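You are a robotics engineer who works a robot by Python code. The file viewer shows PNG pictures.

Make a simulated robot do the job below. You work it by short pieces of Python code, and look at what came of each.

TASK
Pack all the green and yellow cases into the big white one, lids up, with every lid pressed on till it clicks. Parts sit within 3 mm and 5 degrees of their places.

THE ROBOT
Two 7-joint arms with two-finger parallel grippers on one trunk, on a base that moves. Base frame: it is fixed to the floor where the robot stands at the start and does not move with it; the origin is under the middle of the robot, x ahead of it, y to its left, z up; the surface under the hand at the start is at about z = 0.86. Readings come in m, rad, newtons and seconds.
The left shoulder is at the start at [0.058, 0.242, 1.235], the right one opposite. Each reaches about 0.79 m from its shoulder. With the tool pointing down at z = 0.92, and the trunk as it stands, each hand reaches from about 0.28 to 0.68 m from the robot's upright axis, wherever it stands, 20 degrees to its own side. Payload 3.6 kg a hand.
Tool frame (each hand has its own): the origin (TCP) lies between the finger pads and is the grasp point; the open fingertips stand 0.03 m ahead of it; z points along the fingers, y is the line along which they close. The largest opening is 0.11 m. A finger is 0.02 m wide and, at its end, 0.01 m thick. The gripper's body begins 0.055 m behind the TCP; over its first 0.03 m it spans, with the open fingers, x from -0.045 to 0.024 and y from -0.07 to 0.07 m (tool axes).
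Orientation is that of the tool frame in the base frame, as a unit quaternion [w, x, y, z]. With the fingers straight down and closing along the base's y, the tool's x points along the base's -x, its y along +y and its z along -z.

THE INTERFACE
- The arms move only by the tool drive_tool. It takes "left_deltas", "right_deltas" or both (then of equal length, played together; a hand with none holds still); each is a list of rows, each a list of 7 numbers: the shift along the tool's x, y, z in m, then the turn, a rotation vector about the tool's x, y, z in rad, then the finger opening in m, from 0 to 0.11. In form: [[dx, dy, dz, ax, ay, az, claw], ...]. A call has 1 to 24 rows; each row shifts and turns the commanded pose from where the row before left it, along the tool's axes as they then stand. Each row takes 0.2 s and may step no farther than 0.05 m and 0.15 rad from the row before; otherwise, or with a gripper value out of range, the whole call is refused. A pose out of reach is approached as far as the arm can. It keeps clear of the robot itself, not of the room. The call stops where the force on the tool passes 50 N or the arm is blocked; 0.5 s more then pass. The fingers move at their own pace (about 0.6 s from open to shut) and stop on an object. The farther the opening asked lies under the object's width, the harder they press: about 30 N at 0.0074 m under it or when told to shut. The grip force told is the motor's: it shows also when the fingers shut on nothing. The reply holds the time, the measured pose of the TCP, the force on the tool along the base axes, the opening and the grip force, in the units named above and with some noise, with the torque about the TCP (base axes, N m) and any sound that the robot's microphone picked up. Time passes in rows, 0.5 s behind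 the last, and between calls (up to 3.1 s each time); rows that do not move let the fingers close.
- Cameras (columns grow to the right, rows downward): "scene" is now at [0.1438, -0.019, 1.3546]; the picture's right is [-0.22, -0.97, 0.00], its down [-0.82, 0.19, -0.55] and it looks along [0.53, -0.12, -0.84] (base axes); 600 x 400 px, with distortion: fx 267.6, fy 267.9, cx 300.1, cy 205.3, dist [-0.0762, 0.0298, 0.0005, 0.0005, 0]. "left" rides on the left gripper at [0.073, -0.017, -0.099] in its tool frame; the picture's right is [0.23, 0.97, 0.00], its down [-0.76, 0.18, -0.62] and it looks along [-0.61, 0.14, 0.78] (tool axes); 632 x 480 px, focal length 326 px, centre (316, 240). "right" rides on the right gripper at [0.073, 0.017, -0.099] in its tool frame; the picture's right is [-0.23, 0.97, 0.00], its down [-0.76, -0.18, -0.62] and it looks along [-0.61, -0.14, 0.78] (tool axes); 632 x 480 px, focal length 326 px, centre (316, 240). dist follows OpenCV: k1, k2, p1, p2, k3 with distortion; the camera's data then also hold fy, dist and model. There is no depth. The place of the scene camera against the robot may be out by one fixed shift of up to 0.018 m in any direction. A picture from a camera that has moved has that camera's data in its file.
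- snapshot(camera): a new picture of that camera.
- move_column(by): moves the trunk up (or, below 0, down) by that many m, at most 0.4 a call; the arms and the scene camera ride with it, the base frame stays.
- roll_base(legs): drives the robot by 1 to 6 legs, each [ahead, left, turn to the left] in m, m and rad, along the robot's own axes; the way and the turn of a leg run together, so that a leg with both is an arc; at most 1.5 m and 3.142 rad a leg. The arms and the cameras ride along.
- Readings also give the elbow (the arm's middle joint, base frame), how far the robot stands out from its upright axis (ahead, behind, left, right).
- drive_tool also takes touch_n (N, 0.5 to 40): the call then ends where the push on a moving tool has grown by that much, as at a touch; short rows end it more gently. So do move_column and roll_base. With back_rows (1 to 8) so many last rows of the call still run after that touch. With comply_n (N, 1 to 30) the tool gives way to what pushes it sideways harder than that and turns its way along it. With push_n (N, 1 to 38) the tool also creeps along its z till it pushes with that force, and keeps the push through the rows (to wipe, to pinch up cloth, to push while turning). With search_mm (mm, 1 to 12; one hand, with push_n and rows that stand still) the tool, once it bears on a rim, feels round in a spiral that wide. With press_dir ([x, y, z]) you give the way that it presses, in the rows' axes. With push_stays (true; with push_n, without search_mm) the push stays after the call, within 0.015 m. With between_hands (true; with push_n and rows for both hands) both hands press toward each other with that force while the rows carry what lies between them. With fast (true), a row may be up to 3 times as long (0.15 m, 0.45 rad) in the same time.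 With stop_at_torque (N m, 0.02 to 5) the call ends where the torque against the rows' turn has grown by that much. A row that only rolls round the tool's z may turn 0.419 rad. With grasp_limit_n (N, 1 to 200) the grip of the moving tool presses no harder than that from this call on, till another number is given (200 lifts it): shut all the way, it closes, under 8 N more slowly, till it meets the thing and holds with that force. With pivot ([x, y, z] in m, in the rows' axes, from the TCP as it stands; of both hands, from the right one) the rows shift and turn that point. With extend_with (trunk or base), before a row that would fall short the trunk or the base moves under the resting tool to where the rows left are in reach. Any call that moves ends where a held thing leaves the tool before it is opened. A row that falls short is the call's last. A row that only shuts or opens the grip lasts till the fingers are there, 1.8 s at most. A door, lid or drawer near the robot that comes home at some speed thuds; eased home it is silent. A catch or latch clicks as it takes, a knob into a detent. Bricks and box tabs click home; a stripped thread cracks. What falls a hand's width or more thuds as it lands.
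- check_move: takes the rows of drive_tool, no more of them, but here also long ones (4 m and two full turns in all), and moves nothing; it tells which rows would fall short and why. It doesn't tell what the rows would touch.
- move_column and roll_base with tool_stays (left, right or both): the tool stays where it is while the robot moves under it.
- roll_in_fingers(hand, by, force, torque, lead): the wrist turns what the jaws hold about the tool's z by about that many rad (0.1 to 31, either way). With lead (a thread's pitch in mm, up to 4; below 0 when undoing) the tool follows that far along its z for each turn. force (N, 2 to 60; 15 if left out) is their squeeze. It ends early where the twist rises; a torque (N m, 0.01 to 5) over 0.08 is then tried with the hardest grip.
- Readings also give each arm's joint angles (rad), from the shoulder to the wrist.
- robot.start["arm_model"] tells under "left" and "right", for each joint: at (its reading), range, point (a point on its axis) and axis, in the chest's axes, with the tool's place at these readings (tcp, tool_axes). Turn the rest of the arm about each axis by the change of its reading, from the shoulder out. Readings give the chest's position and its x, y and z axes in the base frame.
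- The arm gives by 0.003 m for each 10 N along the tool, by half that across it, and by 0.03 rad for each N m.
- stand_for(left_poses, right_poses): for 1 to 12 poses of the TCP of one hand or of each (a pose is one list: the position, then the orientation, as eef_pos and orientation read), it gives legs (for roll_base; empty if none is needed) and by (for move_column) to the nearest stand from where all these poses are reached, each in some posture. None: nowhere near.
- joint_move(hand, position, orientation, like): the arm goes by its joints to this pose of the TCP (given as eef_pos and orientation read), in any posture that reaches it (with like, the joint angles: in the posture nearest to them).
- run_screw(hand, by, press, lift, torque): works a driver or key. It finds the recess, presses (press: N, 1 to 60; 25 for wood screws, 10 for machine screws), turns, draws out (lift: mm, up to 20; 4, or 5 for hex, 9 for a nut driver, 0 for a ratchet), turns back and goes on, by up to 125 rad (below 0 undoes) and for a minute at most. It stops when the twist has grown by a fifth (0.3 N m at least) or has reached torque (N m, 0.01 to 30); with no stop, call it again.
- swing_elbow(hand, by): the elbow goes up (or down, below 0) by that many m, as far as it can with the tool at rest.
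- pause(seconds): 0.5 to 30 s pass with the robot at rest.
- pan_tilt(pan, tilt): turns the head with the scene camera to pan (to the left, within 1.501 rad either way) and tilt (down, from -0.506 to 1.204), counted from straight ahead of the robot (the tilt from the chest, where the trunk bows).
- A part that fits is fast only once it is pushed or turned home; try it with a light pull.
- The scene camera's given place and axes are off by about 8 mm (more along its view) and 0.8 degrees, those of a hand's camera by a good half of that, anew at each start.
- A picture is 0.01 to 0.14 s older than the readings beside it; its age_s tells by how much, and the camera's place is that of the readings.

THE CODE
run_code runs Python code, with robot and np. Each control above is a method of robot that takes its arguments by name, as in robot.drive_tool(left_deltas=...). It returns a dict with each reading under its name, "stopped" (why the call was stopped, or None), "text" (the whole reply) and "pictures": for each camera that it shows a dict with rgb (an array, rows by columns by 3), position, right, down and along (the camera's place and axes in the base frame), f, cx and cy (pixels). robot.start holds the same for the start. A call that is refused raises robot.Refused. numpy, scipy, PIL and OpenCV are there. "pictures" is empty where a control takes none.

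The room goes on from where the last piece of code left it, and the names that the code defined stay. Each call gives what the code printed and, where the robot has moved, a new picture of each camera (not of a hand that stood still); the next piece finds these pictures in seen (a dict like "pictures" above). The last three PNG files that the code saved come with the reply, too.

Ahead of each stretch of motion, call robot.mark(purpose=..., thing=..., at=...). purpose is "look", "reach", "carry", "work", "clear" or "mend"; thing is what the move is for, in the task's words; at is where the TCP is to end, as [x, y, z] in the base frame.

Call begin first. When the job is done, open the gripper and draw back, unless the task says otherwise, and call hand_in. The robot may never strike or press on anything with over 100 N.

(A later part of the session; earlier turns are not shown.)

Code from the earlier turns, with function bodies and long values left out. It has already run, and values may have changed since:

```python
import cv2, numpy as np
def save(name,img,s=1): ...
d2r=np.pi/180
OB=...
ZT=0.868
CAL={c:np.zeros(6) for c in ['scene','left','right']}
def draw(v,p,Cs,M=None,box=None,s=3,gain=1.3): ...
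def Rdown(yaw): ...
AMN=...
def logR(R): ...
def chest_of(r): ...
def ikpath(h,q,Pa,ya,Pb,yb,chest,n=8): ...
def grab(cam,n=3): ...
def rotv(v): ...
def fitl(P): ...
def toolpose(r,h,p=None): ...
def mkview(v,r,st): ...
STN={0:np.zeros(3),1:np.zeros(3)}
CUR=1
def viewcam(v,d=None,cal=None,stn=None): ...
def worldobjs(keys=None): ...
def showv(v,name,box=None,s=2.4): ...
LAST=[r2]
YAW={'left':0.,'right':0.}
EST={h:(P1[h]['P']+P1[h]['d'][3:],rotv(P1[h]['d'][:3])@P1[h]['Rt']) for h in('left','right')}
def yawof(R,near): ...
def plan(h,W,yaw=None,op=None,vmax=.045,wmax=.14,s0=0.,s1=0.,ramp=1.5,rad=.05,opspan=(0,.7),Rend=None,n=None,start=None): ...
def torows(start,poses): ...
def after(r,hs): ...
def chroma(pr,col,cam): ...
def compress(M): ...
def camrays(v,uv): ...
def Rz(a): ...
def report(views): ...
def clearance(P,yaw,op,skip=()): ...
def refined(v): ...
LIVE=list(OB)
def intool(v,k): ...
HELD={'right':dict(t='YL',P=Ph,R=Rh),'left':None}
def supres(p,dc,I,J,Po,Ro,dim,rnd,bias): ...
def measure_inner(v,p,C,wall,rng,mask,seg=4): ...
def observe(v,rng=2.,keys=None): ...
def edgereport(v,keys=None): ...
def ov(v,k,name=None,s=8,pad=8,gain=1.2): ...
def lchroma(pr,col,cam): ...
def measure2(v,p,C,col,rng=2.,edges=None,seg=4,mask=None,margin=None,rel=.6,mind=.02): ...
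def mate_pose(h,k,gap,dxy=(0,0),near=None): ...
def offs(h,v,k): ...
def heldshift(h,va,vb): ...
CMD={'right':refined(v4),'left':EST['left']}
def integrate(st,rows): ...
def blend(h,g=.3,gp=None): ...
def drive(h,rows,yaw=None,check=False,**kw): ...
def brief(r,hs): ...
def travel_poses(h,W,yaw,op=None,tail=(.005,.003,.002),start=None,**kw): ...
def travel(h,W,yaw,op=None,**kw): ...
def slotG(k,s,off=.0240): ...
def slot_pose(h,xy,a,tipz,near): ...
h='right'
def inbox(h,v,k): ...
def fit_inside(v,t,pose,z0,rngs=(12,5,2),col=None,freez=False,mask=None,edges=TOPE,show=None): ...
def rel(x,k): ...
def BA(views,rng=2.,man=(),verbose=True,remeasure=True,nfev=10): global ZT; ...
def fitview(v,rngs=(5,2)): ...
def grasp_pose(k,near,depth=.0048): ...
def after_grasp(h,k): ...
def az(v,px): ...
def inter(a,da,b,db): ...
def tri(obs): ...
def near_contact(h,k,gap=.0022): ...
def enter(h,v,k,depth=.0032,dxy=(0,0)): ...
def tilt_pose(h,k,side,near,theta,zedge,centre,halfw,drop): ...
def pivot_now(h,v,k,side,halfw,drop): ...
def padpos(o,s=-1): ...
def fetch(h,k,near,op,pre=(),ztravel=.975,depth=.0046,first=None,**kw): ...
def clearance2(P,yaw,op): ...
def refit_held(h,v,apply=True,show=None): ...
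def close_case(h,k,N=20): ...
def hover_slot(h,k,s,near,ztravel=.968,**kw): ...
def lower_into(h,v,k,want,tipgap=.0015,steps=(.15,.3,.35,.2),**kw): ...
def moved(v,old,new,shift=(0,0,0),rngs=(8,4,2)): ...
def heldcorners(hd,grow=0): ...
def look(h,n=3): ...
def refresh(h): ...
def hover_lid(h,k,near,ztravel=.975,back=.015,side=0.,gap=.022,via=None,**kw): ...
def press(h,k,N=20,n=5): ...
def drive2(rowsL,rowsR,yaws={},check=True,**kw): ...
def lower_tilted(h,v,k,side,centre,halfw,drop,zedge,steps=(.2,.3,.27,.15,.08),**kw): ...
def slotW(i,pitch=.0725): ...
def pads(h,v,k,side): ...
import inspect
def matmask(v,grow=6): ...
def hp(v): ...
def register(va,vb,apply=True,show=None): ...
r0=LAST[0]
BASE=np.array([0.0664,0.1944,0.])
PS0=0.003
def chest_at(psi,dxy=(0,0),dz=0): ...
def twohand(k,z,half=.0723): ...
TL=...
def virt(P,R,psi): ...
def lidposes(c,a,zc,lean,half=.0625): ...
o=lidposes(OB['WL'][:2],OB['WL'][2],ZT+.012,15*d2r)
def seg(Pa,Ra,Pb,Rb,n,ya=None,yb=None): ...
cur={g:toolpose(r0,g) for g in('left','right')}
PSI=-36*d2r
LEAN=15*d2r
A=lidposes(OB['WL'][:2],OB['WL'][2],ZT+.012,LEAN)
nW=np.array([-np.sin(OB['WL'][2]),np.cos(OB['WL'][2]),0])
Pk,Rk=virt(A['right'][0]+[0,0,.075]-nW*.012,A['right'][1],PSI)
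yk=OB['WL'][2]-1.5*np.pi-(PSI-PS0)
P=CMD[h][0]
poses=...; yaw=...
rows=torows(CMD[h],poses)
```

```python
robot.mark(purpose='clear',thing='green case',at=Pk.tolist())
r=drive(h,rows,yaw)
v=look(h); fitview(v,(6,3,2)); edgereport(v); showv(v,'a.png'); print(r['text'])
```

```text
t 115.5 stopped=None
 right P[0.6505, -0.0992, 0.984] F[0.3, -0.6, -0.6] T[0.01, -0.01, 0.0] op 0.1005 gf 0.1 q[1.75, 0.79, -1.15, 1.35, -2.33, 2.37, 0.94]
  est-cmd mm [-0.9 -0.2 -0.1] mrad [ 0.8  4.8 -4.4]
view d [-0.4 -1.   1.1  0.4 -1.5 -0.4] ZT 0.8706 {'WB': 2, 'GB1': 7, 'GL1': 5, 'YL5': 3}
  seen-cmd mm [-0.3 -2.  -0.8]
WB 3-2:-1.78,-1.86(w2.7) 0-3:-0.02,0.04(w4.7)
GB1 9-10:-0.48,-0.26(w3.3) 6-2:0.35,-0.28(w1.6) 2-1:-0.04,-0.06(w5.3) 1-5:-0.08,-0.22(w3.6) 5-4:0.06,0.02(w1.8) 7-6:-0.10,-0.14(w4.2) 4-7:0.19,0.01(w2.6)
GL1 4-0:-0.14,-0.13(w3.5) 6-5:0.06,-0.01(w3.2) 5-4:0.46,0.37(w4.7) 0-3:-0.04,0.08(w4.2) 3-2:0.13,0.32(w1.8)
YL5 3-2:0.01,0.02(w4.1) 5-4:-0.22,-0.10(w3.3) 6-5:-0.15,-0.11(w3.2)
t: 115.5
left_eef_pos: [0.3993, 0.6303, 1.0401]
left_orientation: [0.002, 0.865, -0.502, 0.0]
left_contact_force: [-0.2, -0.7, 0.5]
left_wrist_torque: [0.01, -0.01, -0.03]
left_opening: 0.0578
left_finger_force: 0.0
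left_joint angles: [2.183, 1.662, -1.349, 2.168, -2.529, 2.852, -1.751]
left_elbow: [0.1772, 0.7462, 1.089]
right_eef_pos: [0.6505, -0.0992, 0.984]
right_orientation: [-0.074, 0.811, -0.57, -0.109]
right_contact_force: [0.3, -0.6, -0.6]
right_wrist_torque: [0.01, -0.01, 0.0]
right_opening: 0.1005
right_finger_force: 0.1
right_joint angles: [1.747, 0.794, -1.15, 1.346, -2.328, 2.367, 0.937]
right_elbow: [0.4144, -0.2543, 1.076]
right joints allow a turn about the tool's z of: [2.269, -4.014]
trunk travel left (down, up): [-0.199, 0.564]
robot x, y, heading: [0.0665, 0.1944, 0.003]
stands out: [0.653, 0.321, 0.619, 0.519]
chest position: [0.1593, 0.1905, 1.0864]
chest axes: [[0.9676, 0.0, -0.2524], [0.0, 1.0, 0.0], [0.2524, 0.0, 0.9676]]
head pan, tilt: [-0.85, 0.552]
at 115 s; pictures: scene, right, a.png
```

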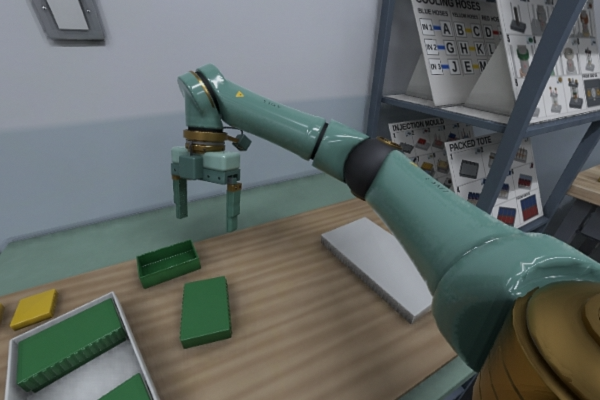

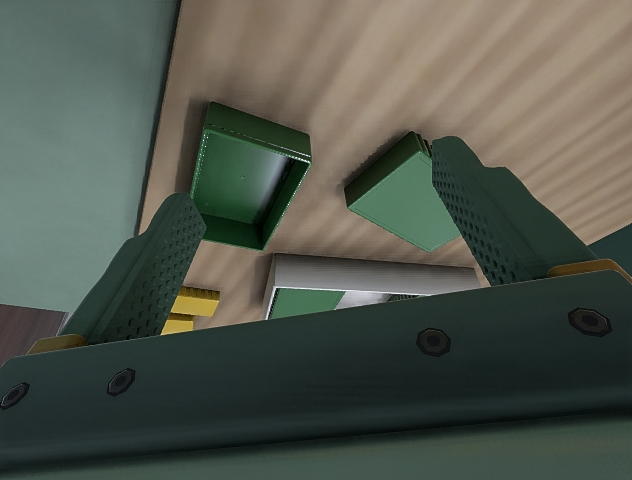

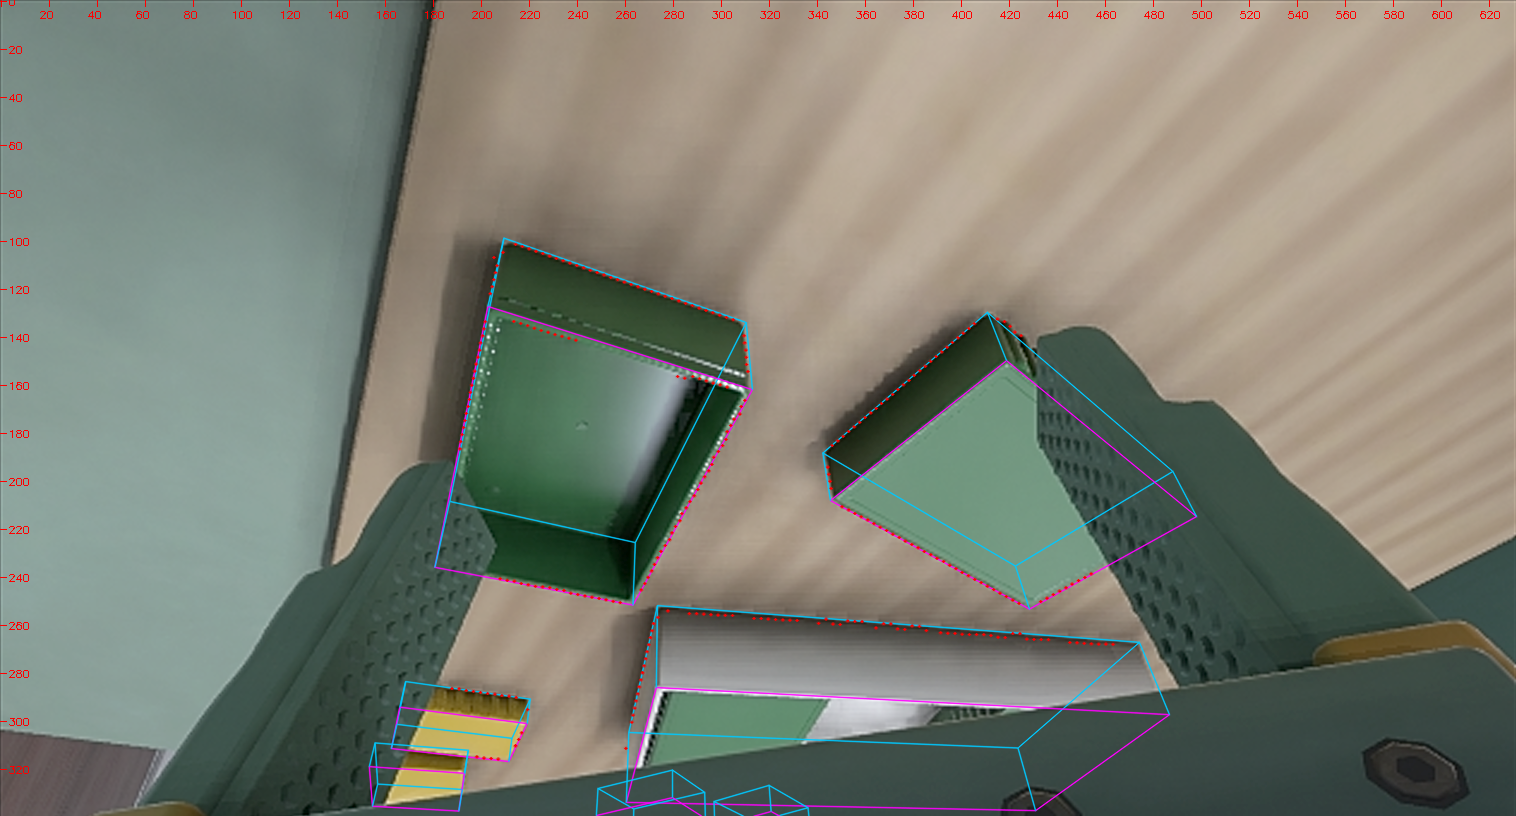

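```python
M,c=v['obs']['WB']; v['obs']['WB']=(M,c[~((c[:,0]==3)&(c[:,1]==2))])
print(CUR,STN)
Pg,_=grasp_pose('YL6',78*d2r,.0046)
robot.mark(purpose='reach',thing='yellow lid',at=Pg.tolist())
r=robot.roll_base(legs=[[0,0,PSI-PS0]]); print(r['text'])
r=robot.pan_tilt(pan=.5,tilt=.62); print(r['head pan, tilt'], r['robot x, y, heading'])
for g in('left','right'): YAW[g]+=PSI-PS0
after(r,['left','right'])
for g in('left','right'): CMD[g]=EST[g]
print(YAW)
```

```text
1 {0: array([-0.00051973,  0.0007122 ,  0.00044913]), 1: array([0., 0., 0.])}
t: 117.6
left_eef_pos: [0.5958, 0.3473, 1.0392]
left_orientation: [-0.002, -0.666, 0.746, 0.0]
left_contact_force: [0.2, -0.1, -1.3]
left_wrist_torque: [0.0, -0.03, -0.01]
left_opening: 0.0578
left_finger_force: 0.1
left_joint angles: [2.182, 1.662, -1.349, 2.168, -2.531, 2.852, -1.752]
left_elbow: [0.481, 0.5753, 1.0882]
right_eef_pos: [0.3672, -0.3881, 0.9823]
right_orientation: [0.104, -0.594, 0.793, 0.08]
right_contact_force: [-0.3, -0.4, -0.6]
right_wrist_torque: [-0.02, -0.02, -0.02]
right_opening: 0.1005
right_finger_force: 0.1
right_joint angles: [1.747, 0.794, -1.148, 1.347, -2.328, 2.367, 0.937]
right_elbow: [0.083, -0.3767, 1.0767]
trunk travel left (down, up): [-0.199, 0.564]
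robot x, y, heading: [0.0697, 0.1919, -0.634]
stands out: [0.653, 0.297, 0.62, 0.518]
chest position: [0.1423, 0.1362, 1.0852]
chest axes: [[0.7798, -0.5728, -0.2527], [0.5919, 0.806, -0.0004], [0.2039, -0.1493, 0.9675]]
head pan, tilt: [-0.85, 0.552]
[0.499, 0.621] [0.0697, 0.1919, -0.632]
{'left': np.float64(1.457606868335668), 'right': np.float64(-4.997851148564764)}
at 120 s; pictures: scene, right, left
```

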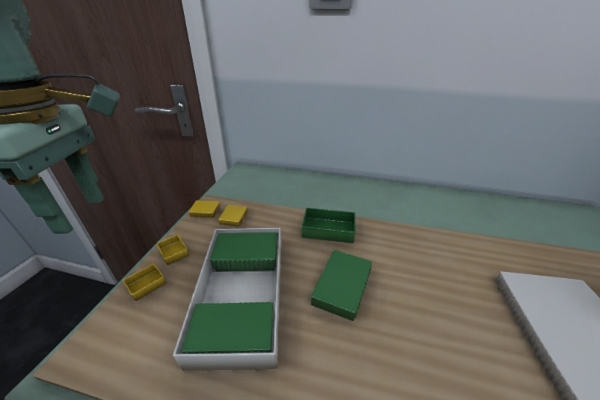

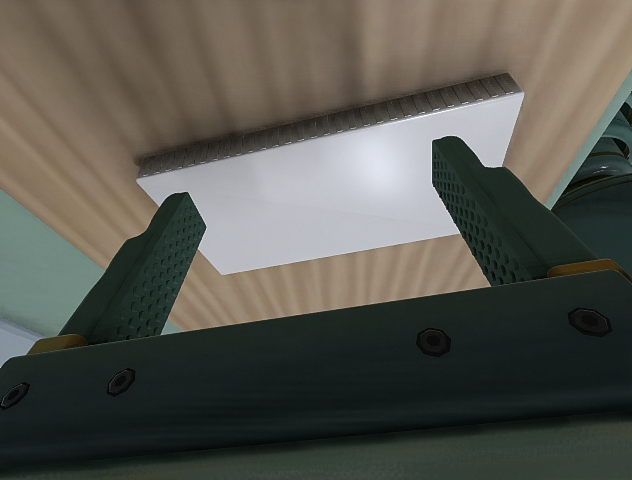

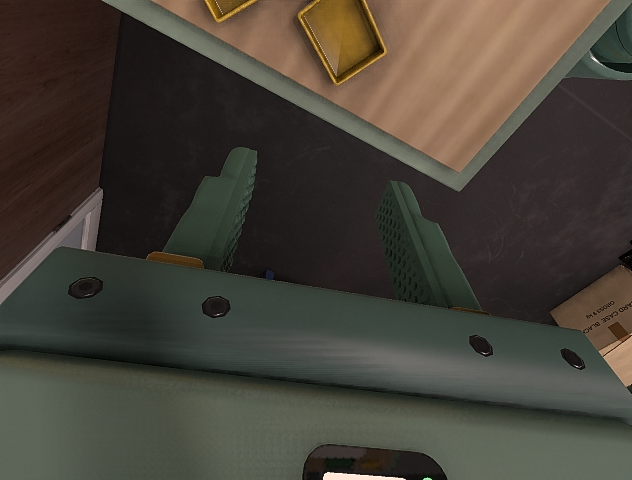

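```python
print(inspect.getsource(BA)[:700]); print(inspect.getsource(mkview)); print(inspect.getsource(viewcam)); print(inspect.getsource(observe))
r0=LAST[0]; BASE=np.array([.0697,.1919,0]); PS0=-.633
```

```text
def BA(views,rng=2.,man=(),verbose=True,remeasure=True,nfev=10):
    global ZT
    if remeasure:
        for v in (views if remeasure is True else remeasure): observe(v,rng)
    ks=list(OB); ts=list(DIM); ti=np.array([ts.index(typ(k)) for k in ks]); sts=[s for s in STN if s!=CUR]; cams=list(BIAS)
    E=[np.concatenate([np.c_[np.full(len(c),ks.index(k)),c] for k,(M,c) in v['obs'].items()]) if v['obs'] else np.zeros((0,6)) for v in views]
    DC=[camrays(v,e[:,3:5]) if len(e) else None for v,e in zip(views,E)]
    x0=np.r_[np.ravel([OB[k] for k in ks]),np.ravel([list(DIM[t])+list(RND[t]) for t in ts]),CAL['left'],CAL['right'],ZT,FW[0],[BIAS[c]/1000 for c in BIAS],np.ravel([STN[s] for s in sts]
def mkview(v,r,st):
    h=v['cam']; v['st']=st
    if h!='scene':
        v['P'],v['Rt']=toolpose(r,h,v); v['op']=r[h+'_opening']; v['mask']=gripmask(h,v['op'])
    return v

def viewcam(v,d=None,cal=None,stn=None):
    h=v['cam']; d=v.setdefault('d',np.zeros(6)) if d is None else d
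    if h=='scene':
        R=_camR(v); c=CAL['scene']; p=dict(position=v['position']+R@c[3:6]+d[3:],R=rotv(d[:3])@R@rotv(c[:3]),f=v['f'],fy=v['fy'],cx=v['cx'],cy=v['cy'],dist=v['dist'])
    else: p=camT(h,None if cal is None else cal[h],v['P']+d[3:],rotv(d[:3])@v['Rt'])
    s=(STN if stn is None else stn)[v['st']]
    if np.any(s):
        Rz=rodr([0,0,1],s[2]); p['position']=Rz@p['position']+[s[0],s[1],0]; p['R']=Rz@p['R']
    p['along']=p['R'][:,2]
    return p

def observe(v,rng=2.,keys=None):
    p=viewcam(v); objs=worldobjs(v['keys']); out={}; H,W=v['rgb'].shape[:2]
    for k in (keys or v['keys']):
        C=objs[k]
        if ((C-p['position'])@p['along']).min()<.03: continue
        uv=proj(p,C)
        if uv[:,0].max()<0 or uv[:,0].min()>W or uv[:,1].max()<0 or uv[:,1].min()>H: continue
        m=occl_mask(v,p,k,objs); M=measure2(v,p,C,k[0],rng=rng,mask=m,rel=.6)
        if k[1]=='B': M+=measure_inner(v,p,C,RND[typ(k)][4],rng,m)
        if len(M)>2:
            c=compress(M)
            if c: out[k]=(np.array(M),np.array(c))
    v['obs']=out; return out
at 120 s; pictures: none, as the robot has not moved
```

```python
CUR=2; STN[2]=np.zeros(3)
vr=look('right'); fitview(vr,(6,3,2)); edgereport(vr); showv(vr,'a.png'); VR_WL=vr
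vl=look('left'); fitview(vl,(8,4,2)); edgereport(vl); save('b.png',draw(vl,viewcam(vl),list(worldobjs(['YB2','YB3']).values()),[M for M,c in vl['obs'].values()],(180,0,420,100),6))
vs=mkview(grab('scene',4),LAST[0],CUR); vs['keys']=list(LIVE); vs['mask']=np.zeros(vs['rgb'].shape[:2],bool); vs['held']=None
fitview(vs,(4,2,1.5)); edgereport(vs); showv(vs,'c.png',(110,180,390,380),5)
print({k:np.round([OB[k][0],OB[k][1],OB[k][2]/d2r],4).tolist() for k in LIVE}); report([])
```

```text
view d [ 0.2 -0.6  0.3  0.4 -0.4  0.3] ZT 0.8706 {'WL': 6}
  seen-cmd mm [-0.3  0.1  0.8]
WL 6-5:0.04,0.09(w4.9) 5-4:-0.13,-0.03(w5.5) 7-3:0.19,-0.15(w1.9) 2-6:-0.05,-0.29(w3.2) 3-2:-0.11,-0.02(w2.9) 4-7:0.05,-0.04(w4.9)
view d [ 0.4 -0.5  0.5  0.7  0.7  0.8] ZT 0.8707 {'YB2': 4, 'YB3': 3}
  seen-cmd mm [1.3 0.7 1.2]
YB2 6-5:0.09,-0.02(w4.8) 5-4:-0.33,-0.36(w4.7) 7-6:-0.18,-0.21(w4.7) 11-8:-0.08,-0.15(w3.2)
YB3 1-0:-0.55,-0.70(w3.7) 8-9:-0.14,-0.12(w3.6) 4-7:-0.05,-0.07(w4.0)
view d [-1.5 -3.   7.2  8.3  2.5  1.5] ZT 0.8707 {'WB': 6, 'WL': 3, 'GB1': 4, 'GL1': 4, 'YB2': 3, 'YB3': 4, 'YL5': 1, 'YL6': 2}
WB 2-1:0.59,0.49(w2.2) 1-5:-0.18,-0.22(w2.2) 5-4:-0.07,0.17(w5.1) 7-3:-0.21,-0.12(w3.2) 3-2:-1.37,-0.62(w4.2) 4-7:0.02,0.23(w4.1)
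WL 1-0:-1.18,-0.08(w1.1) 7-6:0.01,0.07(w3.6) 4-7:-0.07,-0.06(w4.7)
GB1 6-5:0.06,-0.82(w1.8) 7-6:-0.36,-0.32(w4.3) 1-0:-0.16,-0.07(w4.4) 4-7:-0.23,-0.19(w3.5)
GL1 4-7:0.05,0.08(w4.2) 5-4:0.21,0.22(w3.9) 2-1:-0.12,-0.05(w4.7) 3-2:0.35,0.34(w4.1)
YB2 3-2:0.14,0.14(w4.4) 5-4:0.44,0.23(w2.2) 4-7:0.31,0.36(w2.4)
YB3 1-0:0.43,0.02(w1.2) 7-6:0.29,0.16(w2.3) 2-1:0.23,0.17(w3.4) 4-7:0.68,0.88(w1.3)
YL5 4-7:0.09,0.12(w2.7)
YL6 1-0:0.08,0.09(w3.5) 7-6:-0.02,0.14(w3.6)
{'WB': [0.5519, 0.1472, -5.439], 'WL': [0.3922, -0.2983, -16.0849], 'GB1': [0.6851, -0.0204, 73.2857], 'GL1': [0.5461, -0.0124, -31.8693], 'YB2': [0.5851, 0.3025, -51.0663], 'YB3': [0.6564, 0.2759, 31.6758], 'YL5': [0.7507, 0.1723, -17.0559], 'YL6': [0.7825, 0.2374, 78.0113]}
{'WB': [227.7, 118.5, 37.5], 'WL': [234.2, 124.8, 21.8], 'GB': [100.9, 64.2, 27.7], 'GL': [106.5, 66.3, 20.8], 'YB': [50.7, 40.9, 16.4], 'YL': [55.5, 45.3, 12.8]}
{'scene': [8.9, 2.3, -0.9, 13.6, 18.5, 5.1], 'left': [0.4, 2.8, -0.0, -1.9, 3.0, 2.0], 'right': [-6.2, 9.3, -3.8, 1.9, -0.5, 11.0]} [np.float64(0.019306208020951364)] {0: [0.2, 1.6, 0.7], 1: [1.2, 1.2, 0.3], 2: [0.0, 0.0, 0.0]}
{'WB': [0.36, 0.76, 1.28, 0.0, 2.81], 'WL': [1.15, 0.54, 1.43, 0.64, 0.0], 'GB': [0.49, 1.09, 2.17, 0.0, 2.19], 'GL': [1.12, 0.37, 1.74, 0.61, -0.0], 'YB': [0.2, 1.07, 1.6, -0.0, 1.89], 'YL': [1.16, 0.61, 1.52, 0.17, -0.0]} {'left': np.float64(-0.02), 'right': np.float64(0.01), 'scene': np.float64(0.04)}
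at 120 s; pictures: a.png, b.png, c.png
```

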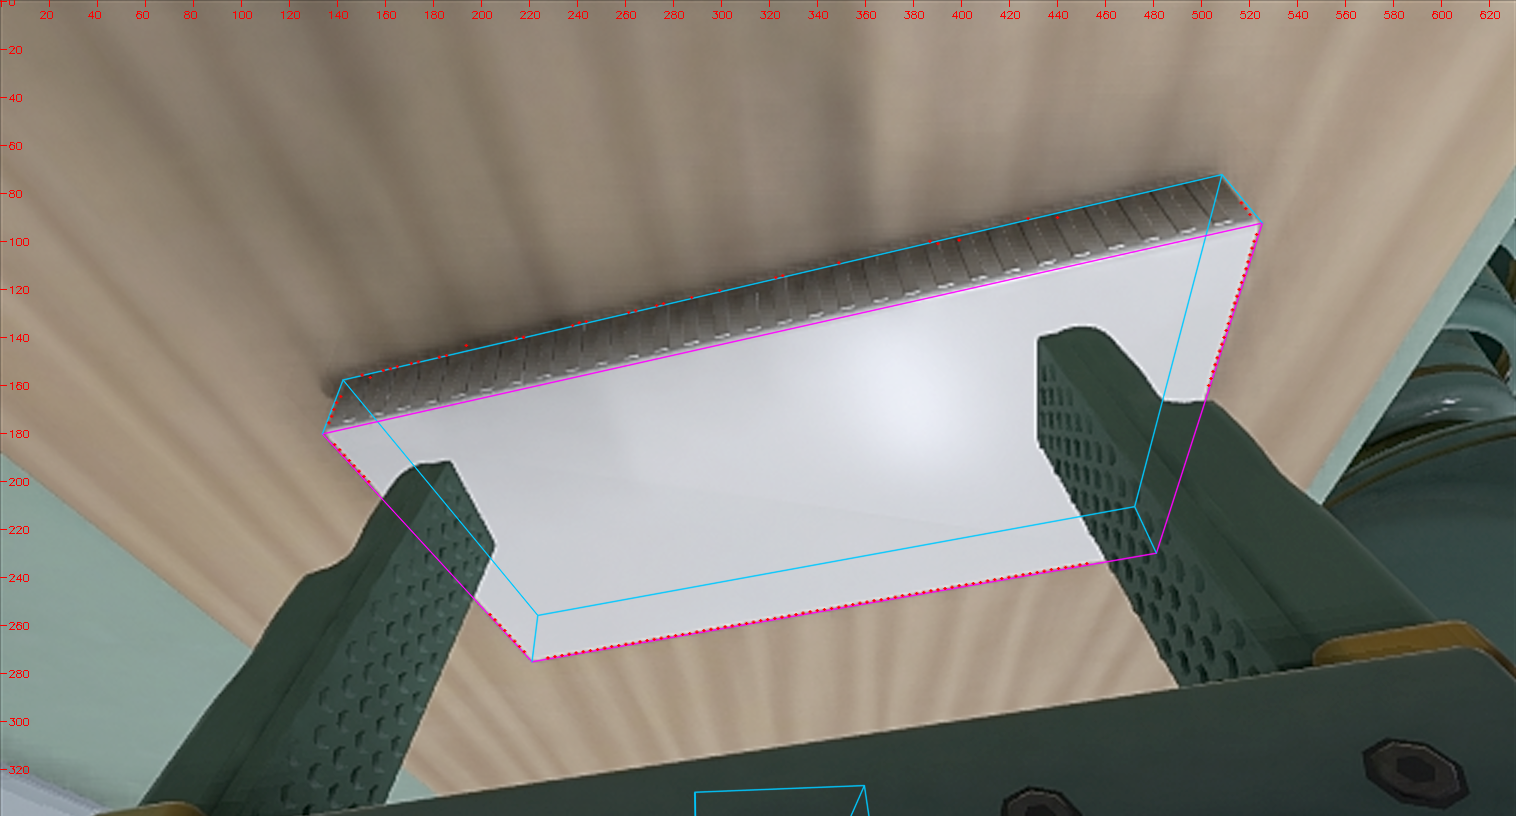

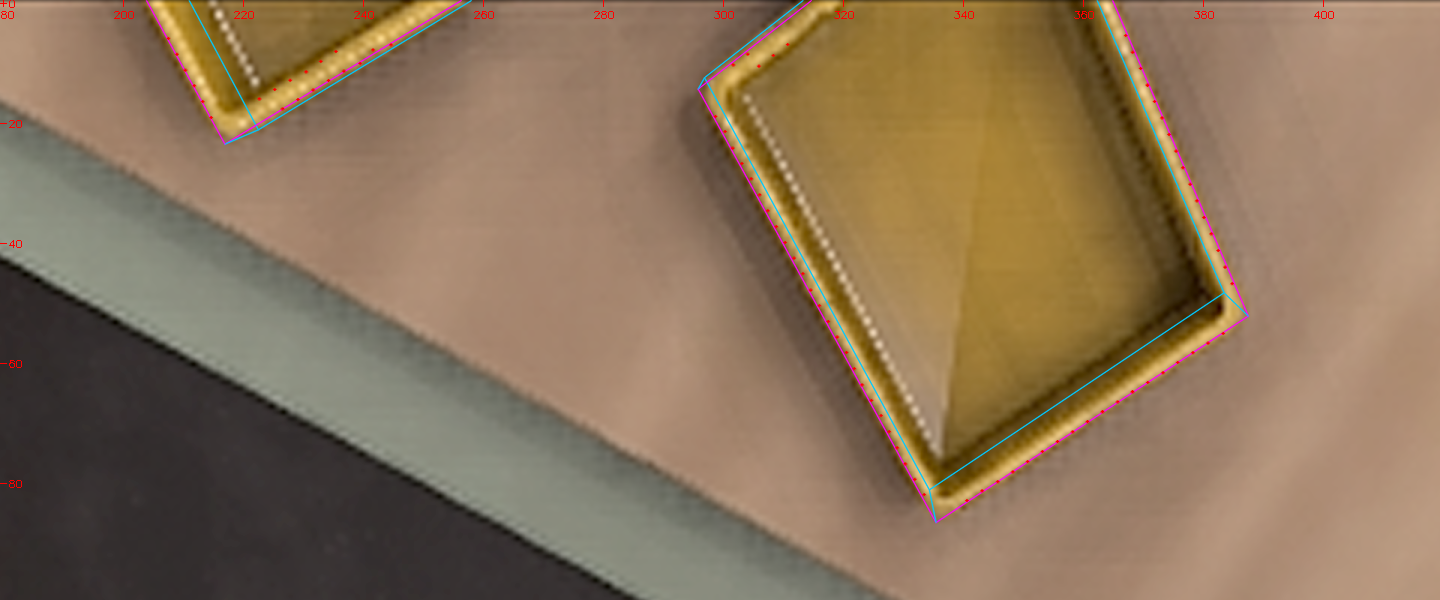

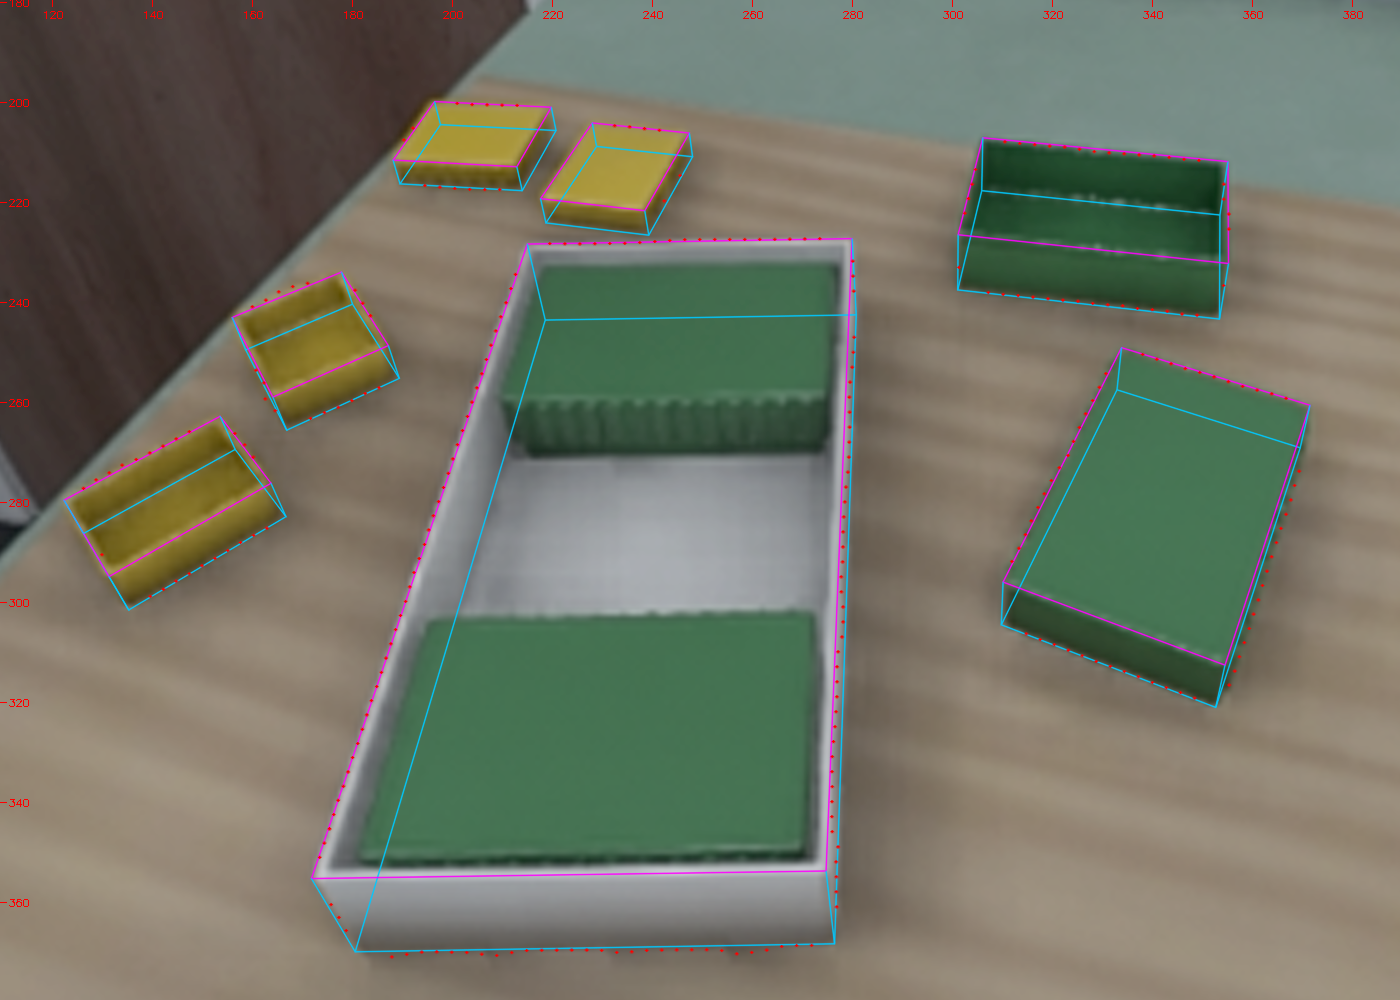

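```python
h='left'; Pg,yaw=grasp_pose('YL6',78*d2r,.0046); print(Pg,yaw/d2r,clearance2(Pg,yaw,.058))
robot.mark(purpose='reach',thing='yellow lid',at=Pg.tolist())
CMD[h]=EST[h]
poses,yaw=plan(h,[Pg+[-.01,.005,.06],Pg+[0,0,.028]],yaw,.058,start=CMD[h],rad=.04,ramp=1.3)
rows=torows(CMD[h],poses); print(len(rows)); r=drive(h,rows,yaw,True)
v=look(h); fitview(v,(8,4,2)); edgereport(v); showv(v,'a.png'); print(np.round(OB['YL6'],4),np.round(OB['YL5'],4))
```

```text
[0.78249332 0.2373795  0.90888917] 78.01129614489103 [('YL6', np.float64(6.3))]
7
t 121.3 stopped=None
 left P[0.782, 0.2375, 0.9342] F[0.2, -1.2, -0.1] T[0.02, 0.0, 0.01] op 0.0578 gf 0.0 q[1.86, 1.14, -1.47, 1.43, -2.29, 2.1, -1.58]
  est-cmd mm [-0.5  0.1 -2.7] mrad [0.6 5.6 1. ]
view d [-0.5  0.2  0.1 -0.   0.1  0.9] ZT 0.8706 {'WB': 2, 'YB2': 4, 'YB3': 8, 'YL5': 3, 'YL6': 4}
  seen-cmd mm [ 0.2  0.  -0.7]
WB 4-0:-0.02,-0.06(w4.7) 0-3:0.10,-0.06(w2.8)
YB2 1-0:0.10,0.10(w2.2) 0-3:0.14,0.15(w4.6) 5-1:-0.01,-0.04(w3.8) 6-5:0.27,0.29(w3.9)
YB3 4-0:0.08,-0.09(w3.5) 10-11:-0.01,-0.04(w5.1) 6-5:0.23,0.09(w3.9) 5-4:-0.04,0.03(w5.0) 0-3:0.01,0.18(w4.0) 2-6:-0.46,-0.45(w3.8) 3-2:0.04,-0.03(w5.3) 11-8:0.01,-0.03(w4.4)
YL5 5-4:0.19,0.11(w2.3) 0-3:-0.14,-0.11(w4.0) 6-5:0.01,-0.09(w5.0)
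YL6 5-4:-0.00,0.08(w3.8) 7-6:0.05,0.29(w1.5) 2-1:-0.02,0.07(w3.0) 4-7:0.08,-0.04(w4.0)
[0.782  0.2376 1.3764] [ 0.7504  0.1723 -0.295 ]
at 121 s; pictures: scene, left, a.png
```

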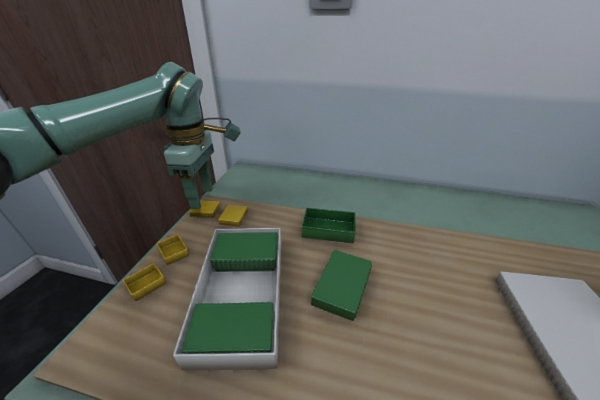

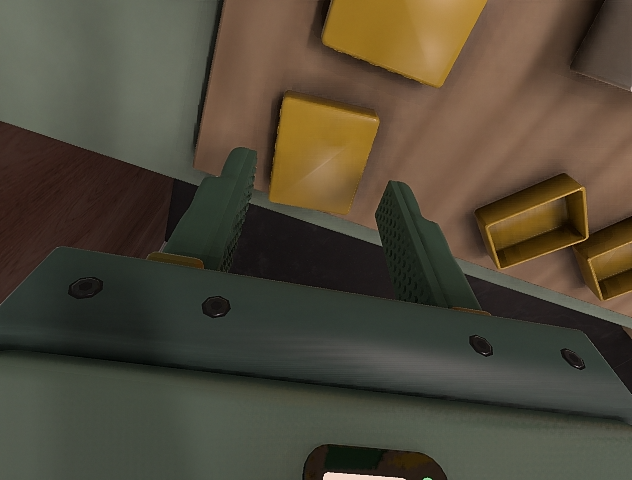

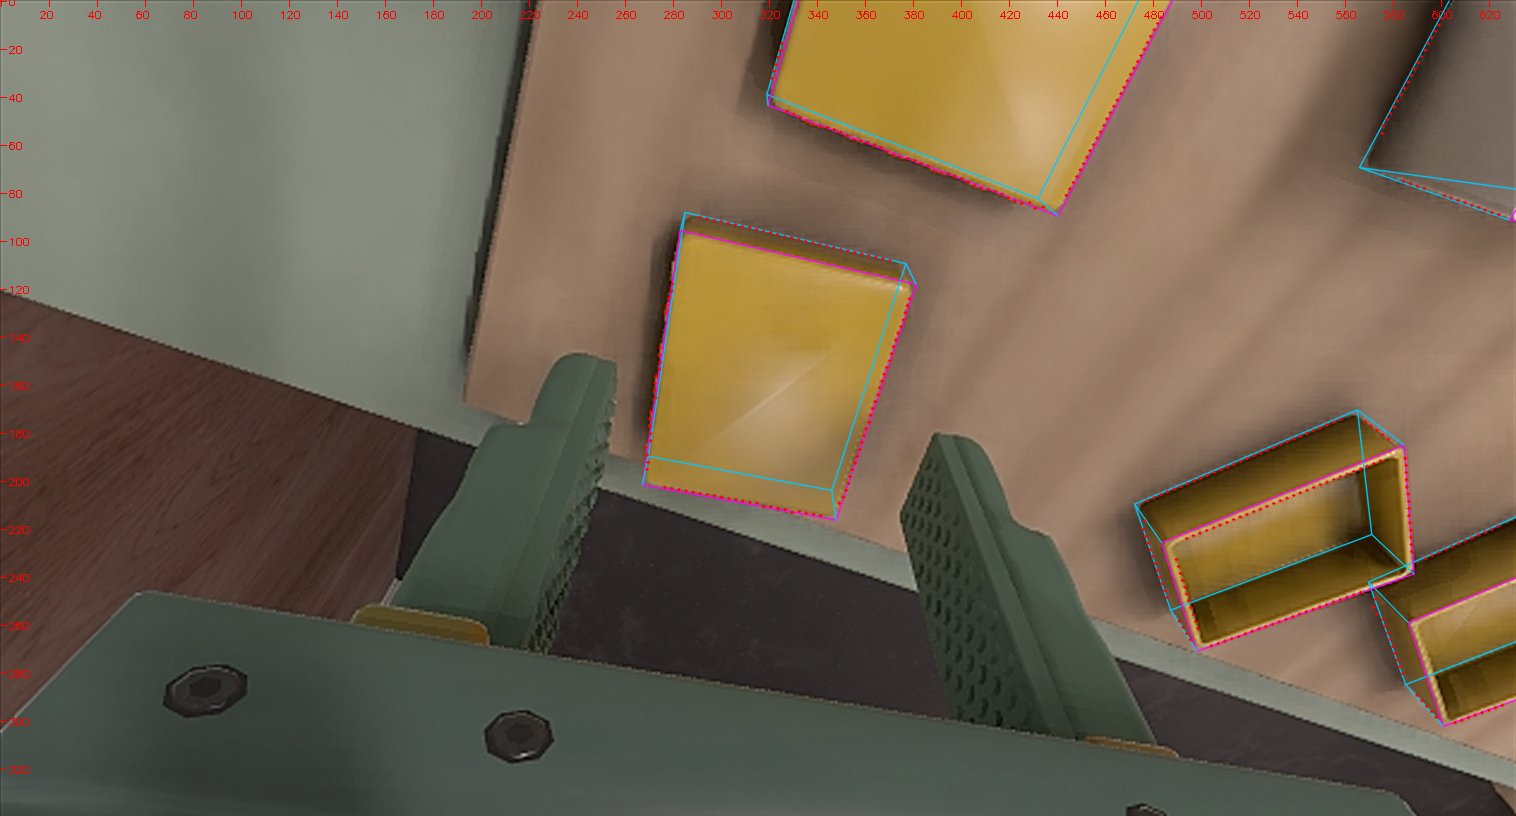

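```python
Pg,yaw=grasp_pose('YL6',78*d2r,.0046); blend(h,.3,1.)
P=CMD[h][0]; dz=P[2]-Pg[2]; R=Rdown(yaw)
poses=[(Pg+[0,0,dz*s],R,.058) for s in(.55,.15,0)]+[(Pg,R,0.)]
r=drive(h,torows(CMD[h],poses),yaw); v=after_grasp(h,'YL6'); showv(v,'a.png'); print(np.round(CAL['left']*1000,1))
```

```text
t 123.2 stopped=None
 left P[0.7809, 0.2363, 0.9086] F[0.7, 0.2, 2.3] T[-0.03, -0.07, 0.0] op 0.0446 gf 29.5 q[1.79, 1.15, -1.45, 1.45, -2.28, 2.02, -1.51]
  est-cmd mm [-1.1 -1.3 -0.3] mrad [ 2.5 -3.1  1.8]
view d [-0.1  0.6 -0.3  0.1  0.3  1.4] ZT 0.8705 {'YB2': 3, 'YB3': 8, 'YL5': 3, 'YL6g': 3}
  seen-cmd mm [-0.3 -0.7  1.5]
in hand [-1.16  0.29 39.75] [-1.9  3.5 -2.7] grip depth 3.1
YL6g 5-4:0.02,-0.03(w3.7) 2-1:0.02,-0.04(w3.9) 4-7:-0.07,0.04(w4.5)
[ 1.5  3.2  0.2 -2.   3.2  2. ]
at 123 s; pictures: scene, left, a.png
```

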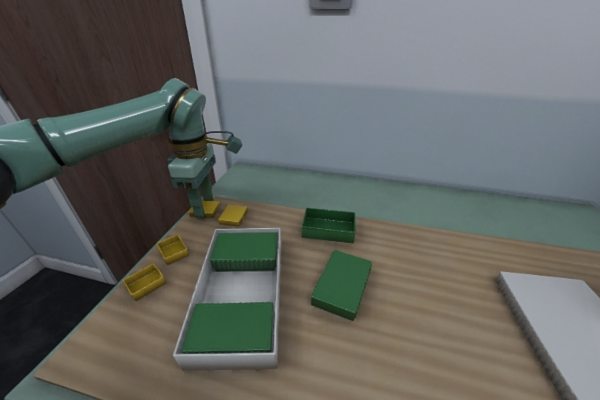

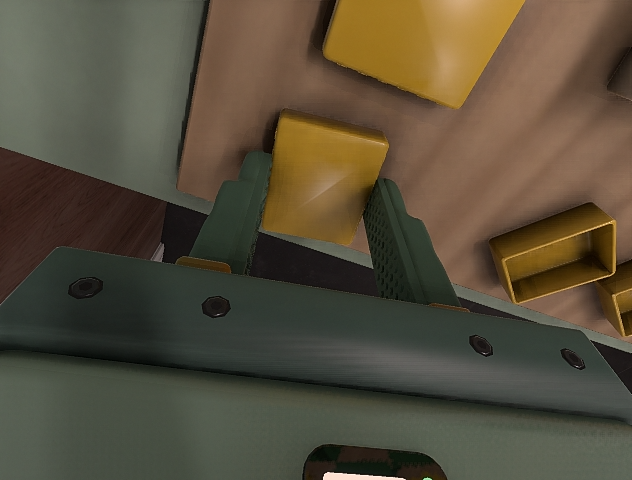

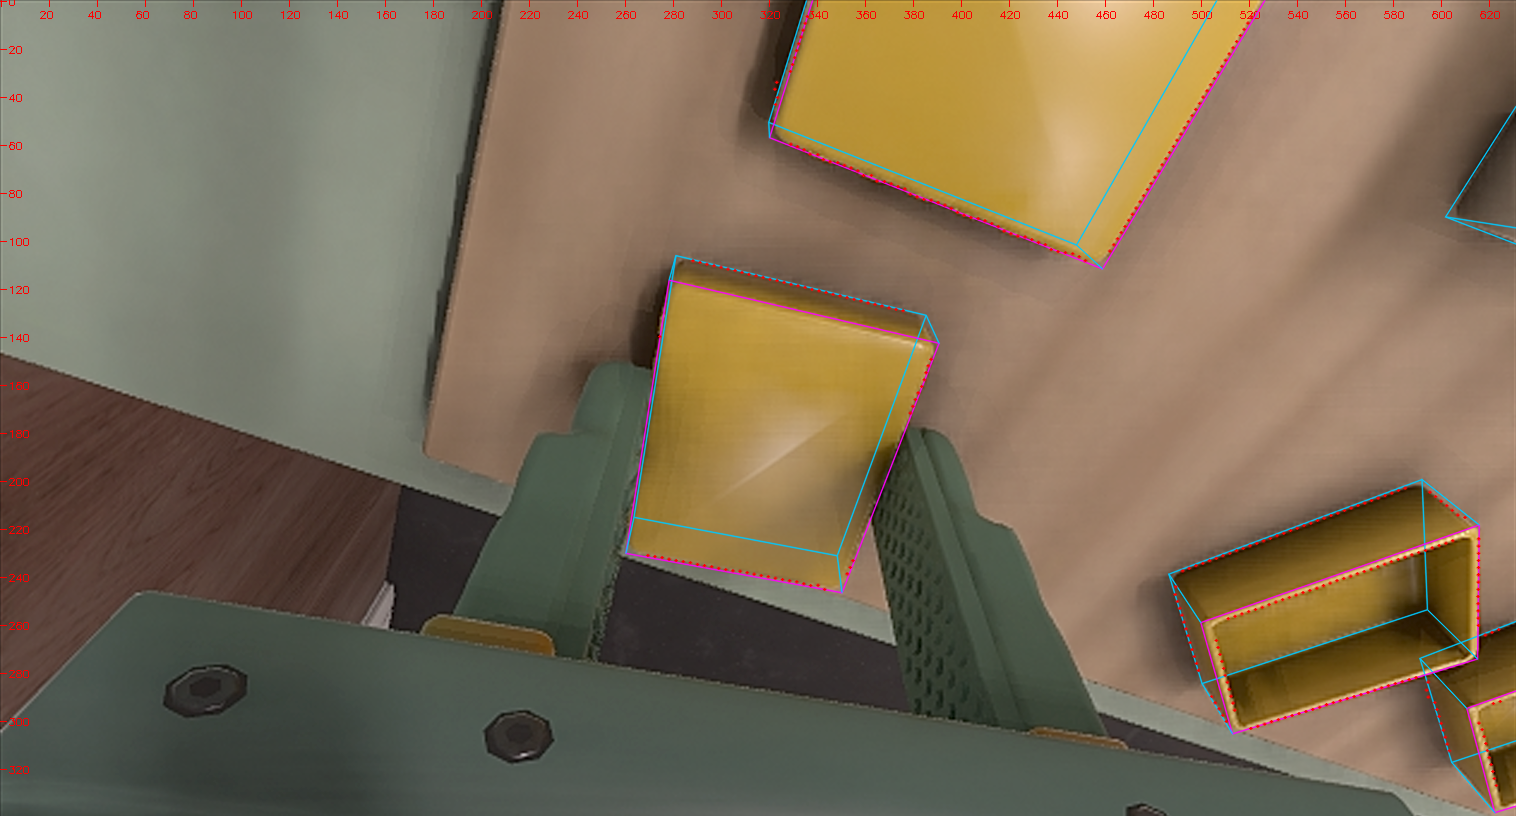

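```python
v=hover_lid(h,'YB2',129*d2r,ztravel=.958); showv(v,'a.png'); print(np.round(HELD[h]['P']*1000,2))
```

```text
10 rows
t 125.5 stopped=None
 left P[0.5766, 0.3133, 0.9492] F[-0.4, 0.9, 0.0] T[0.01, -0.02, 0.01] op 0.0446 gf 30.1 q[1.8, 1.7, -1.31, 2.37, -2.15, 2.15, -0.34]
  est-cmd mm [-0.1  0.2  0.5] mrad [ 2.7  0.9 -8.5]
view d [ 0.1 -0.3  0.6  1.1  0.8  0.5] ZT 0.8705 {'YB2': 5, 'YB3': 2}
  seen-cmd mm [1.7 0.5 0.2]
held change [0.25 0.06 1.87 0.02] 5-4:0.03,-0.00 7-6:-0.05,-0.08 2-1:0.61,0.01 4-7:0.01,-0.04
YB2 5-4:0.13,-0.33(w3.5) 0-3:-0.11,0.53(w0.6) 8-9:-0.01,0.19(w4.2) 7-6:-0.08,-0.15(w3.9) 11-8:0.06,0.02(w4.6)
offset mm [14.46  1.81 22.33] mrad [ 0.5 -0.6 -6. ]
[-1.15  0.24 39.75]
at 126 s; pictures: scene, left, a.png
```

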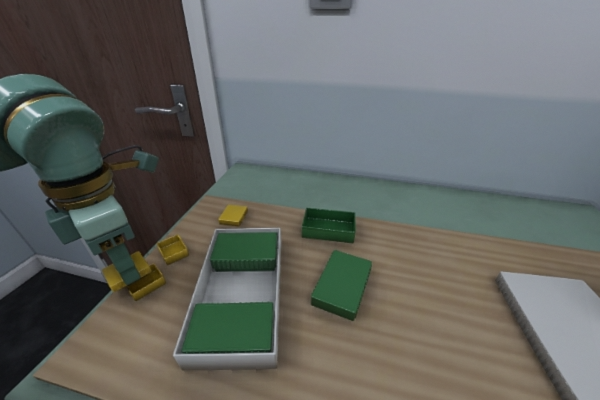

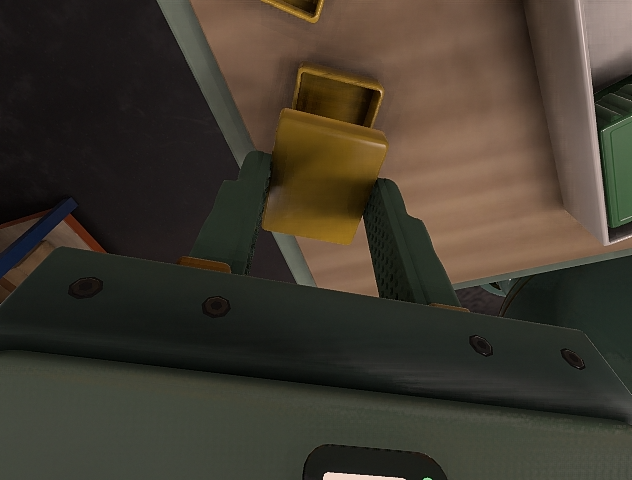

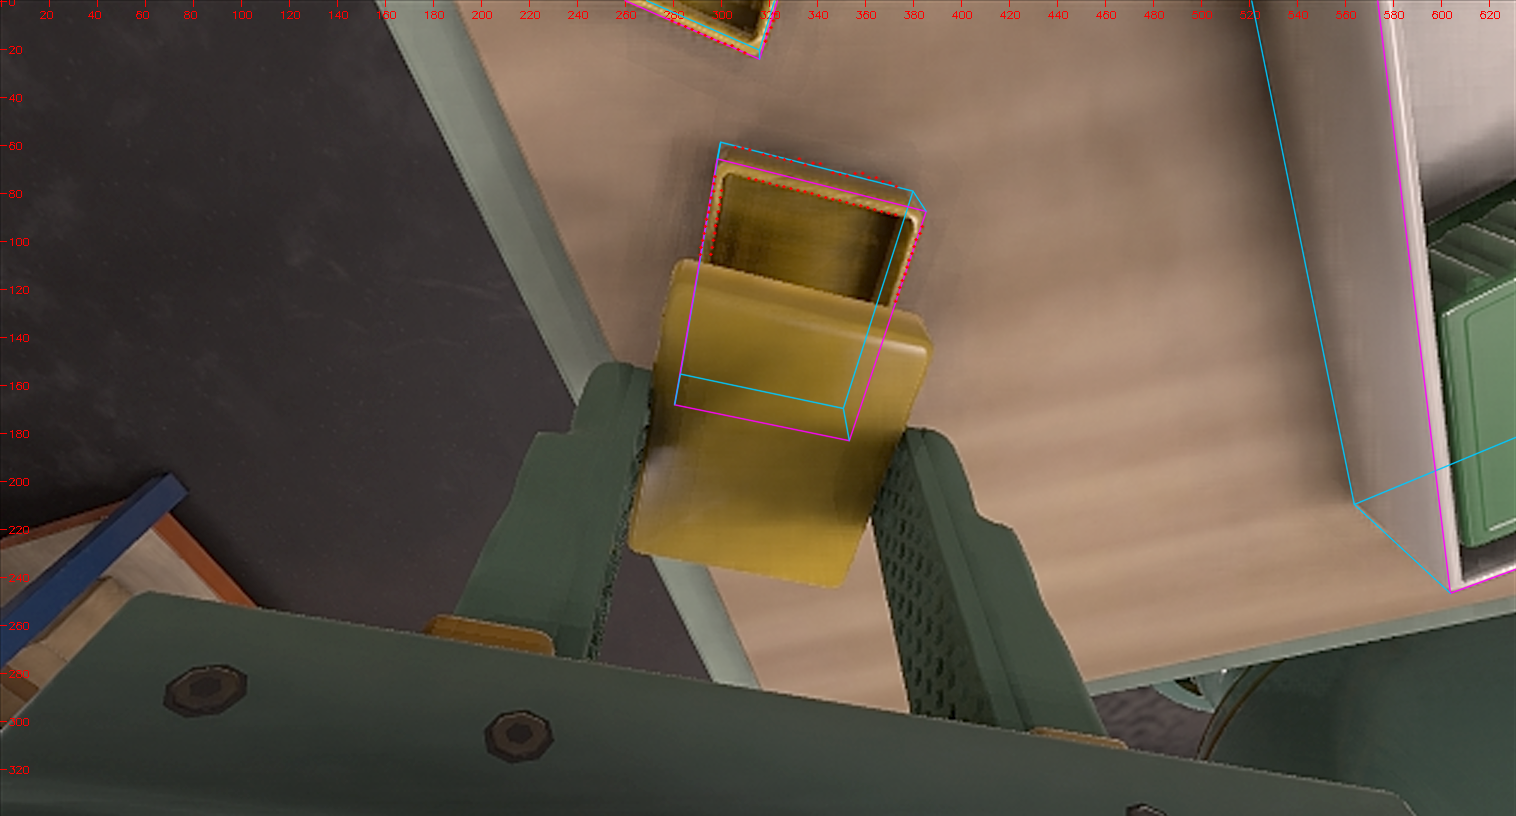

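```python
v2=near_contact(h,'YB2'); showv(v2,'a.png'); refit_held(h,v2,False,'b.png')
```

```text
t 126.6 stopped=None
 left P[0.5849, 0.3018, 0.9282] F[0.4, -0.3, 0.8] T[0.01, 0.0, 0.0] op 0.0446 gf 30.1 q[1.76, 1.67, -1.36, 2.35, -2.15, 2.04, -0.26]
  est-cmd mm [ 0.6  1.1 -0.5] mrad [-6.1 -0.3 -3. ]
view d [ 0.1 -0.1  0.3  0.5  0.5  0. ] ZT 0.8705 {'YB2': 1, 'YB3': 2}
  seen-cmd mm [1.2 1.5 0.1]
YB2 0-3:-0.01,1.10(w0.4)
offset mm [0.87 0.58 1.97] mrad [ 5.9 -7.3  1.4]
held change [0.2  0.01 3.25 0.04] 5-4:0.04,0.01 7-6:-0.06,0.09 2-1:-0.24,0.58 4-7:0.18,-0.27
at 127 s; pictures: scene, left, a.png, b.png
```

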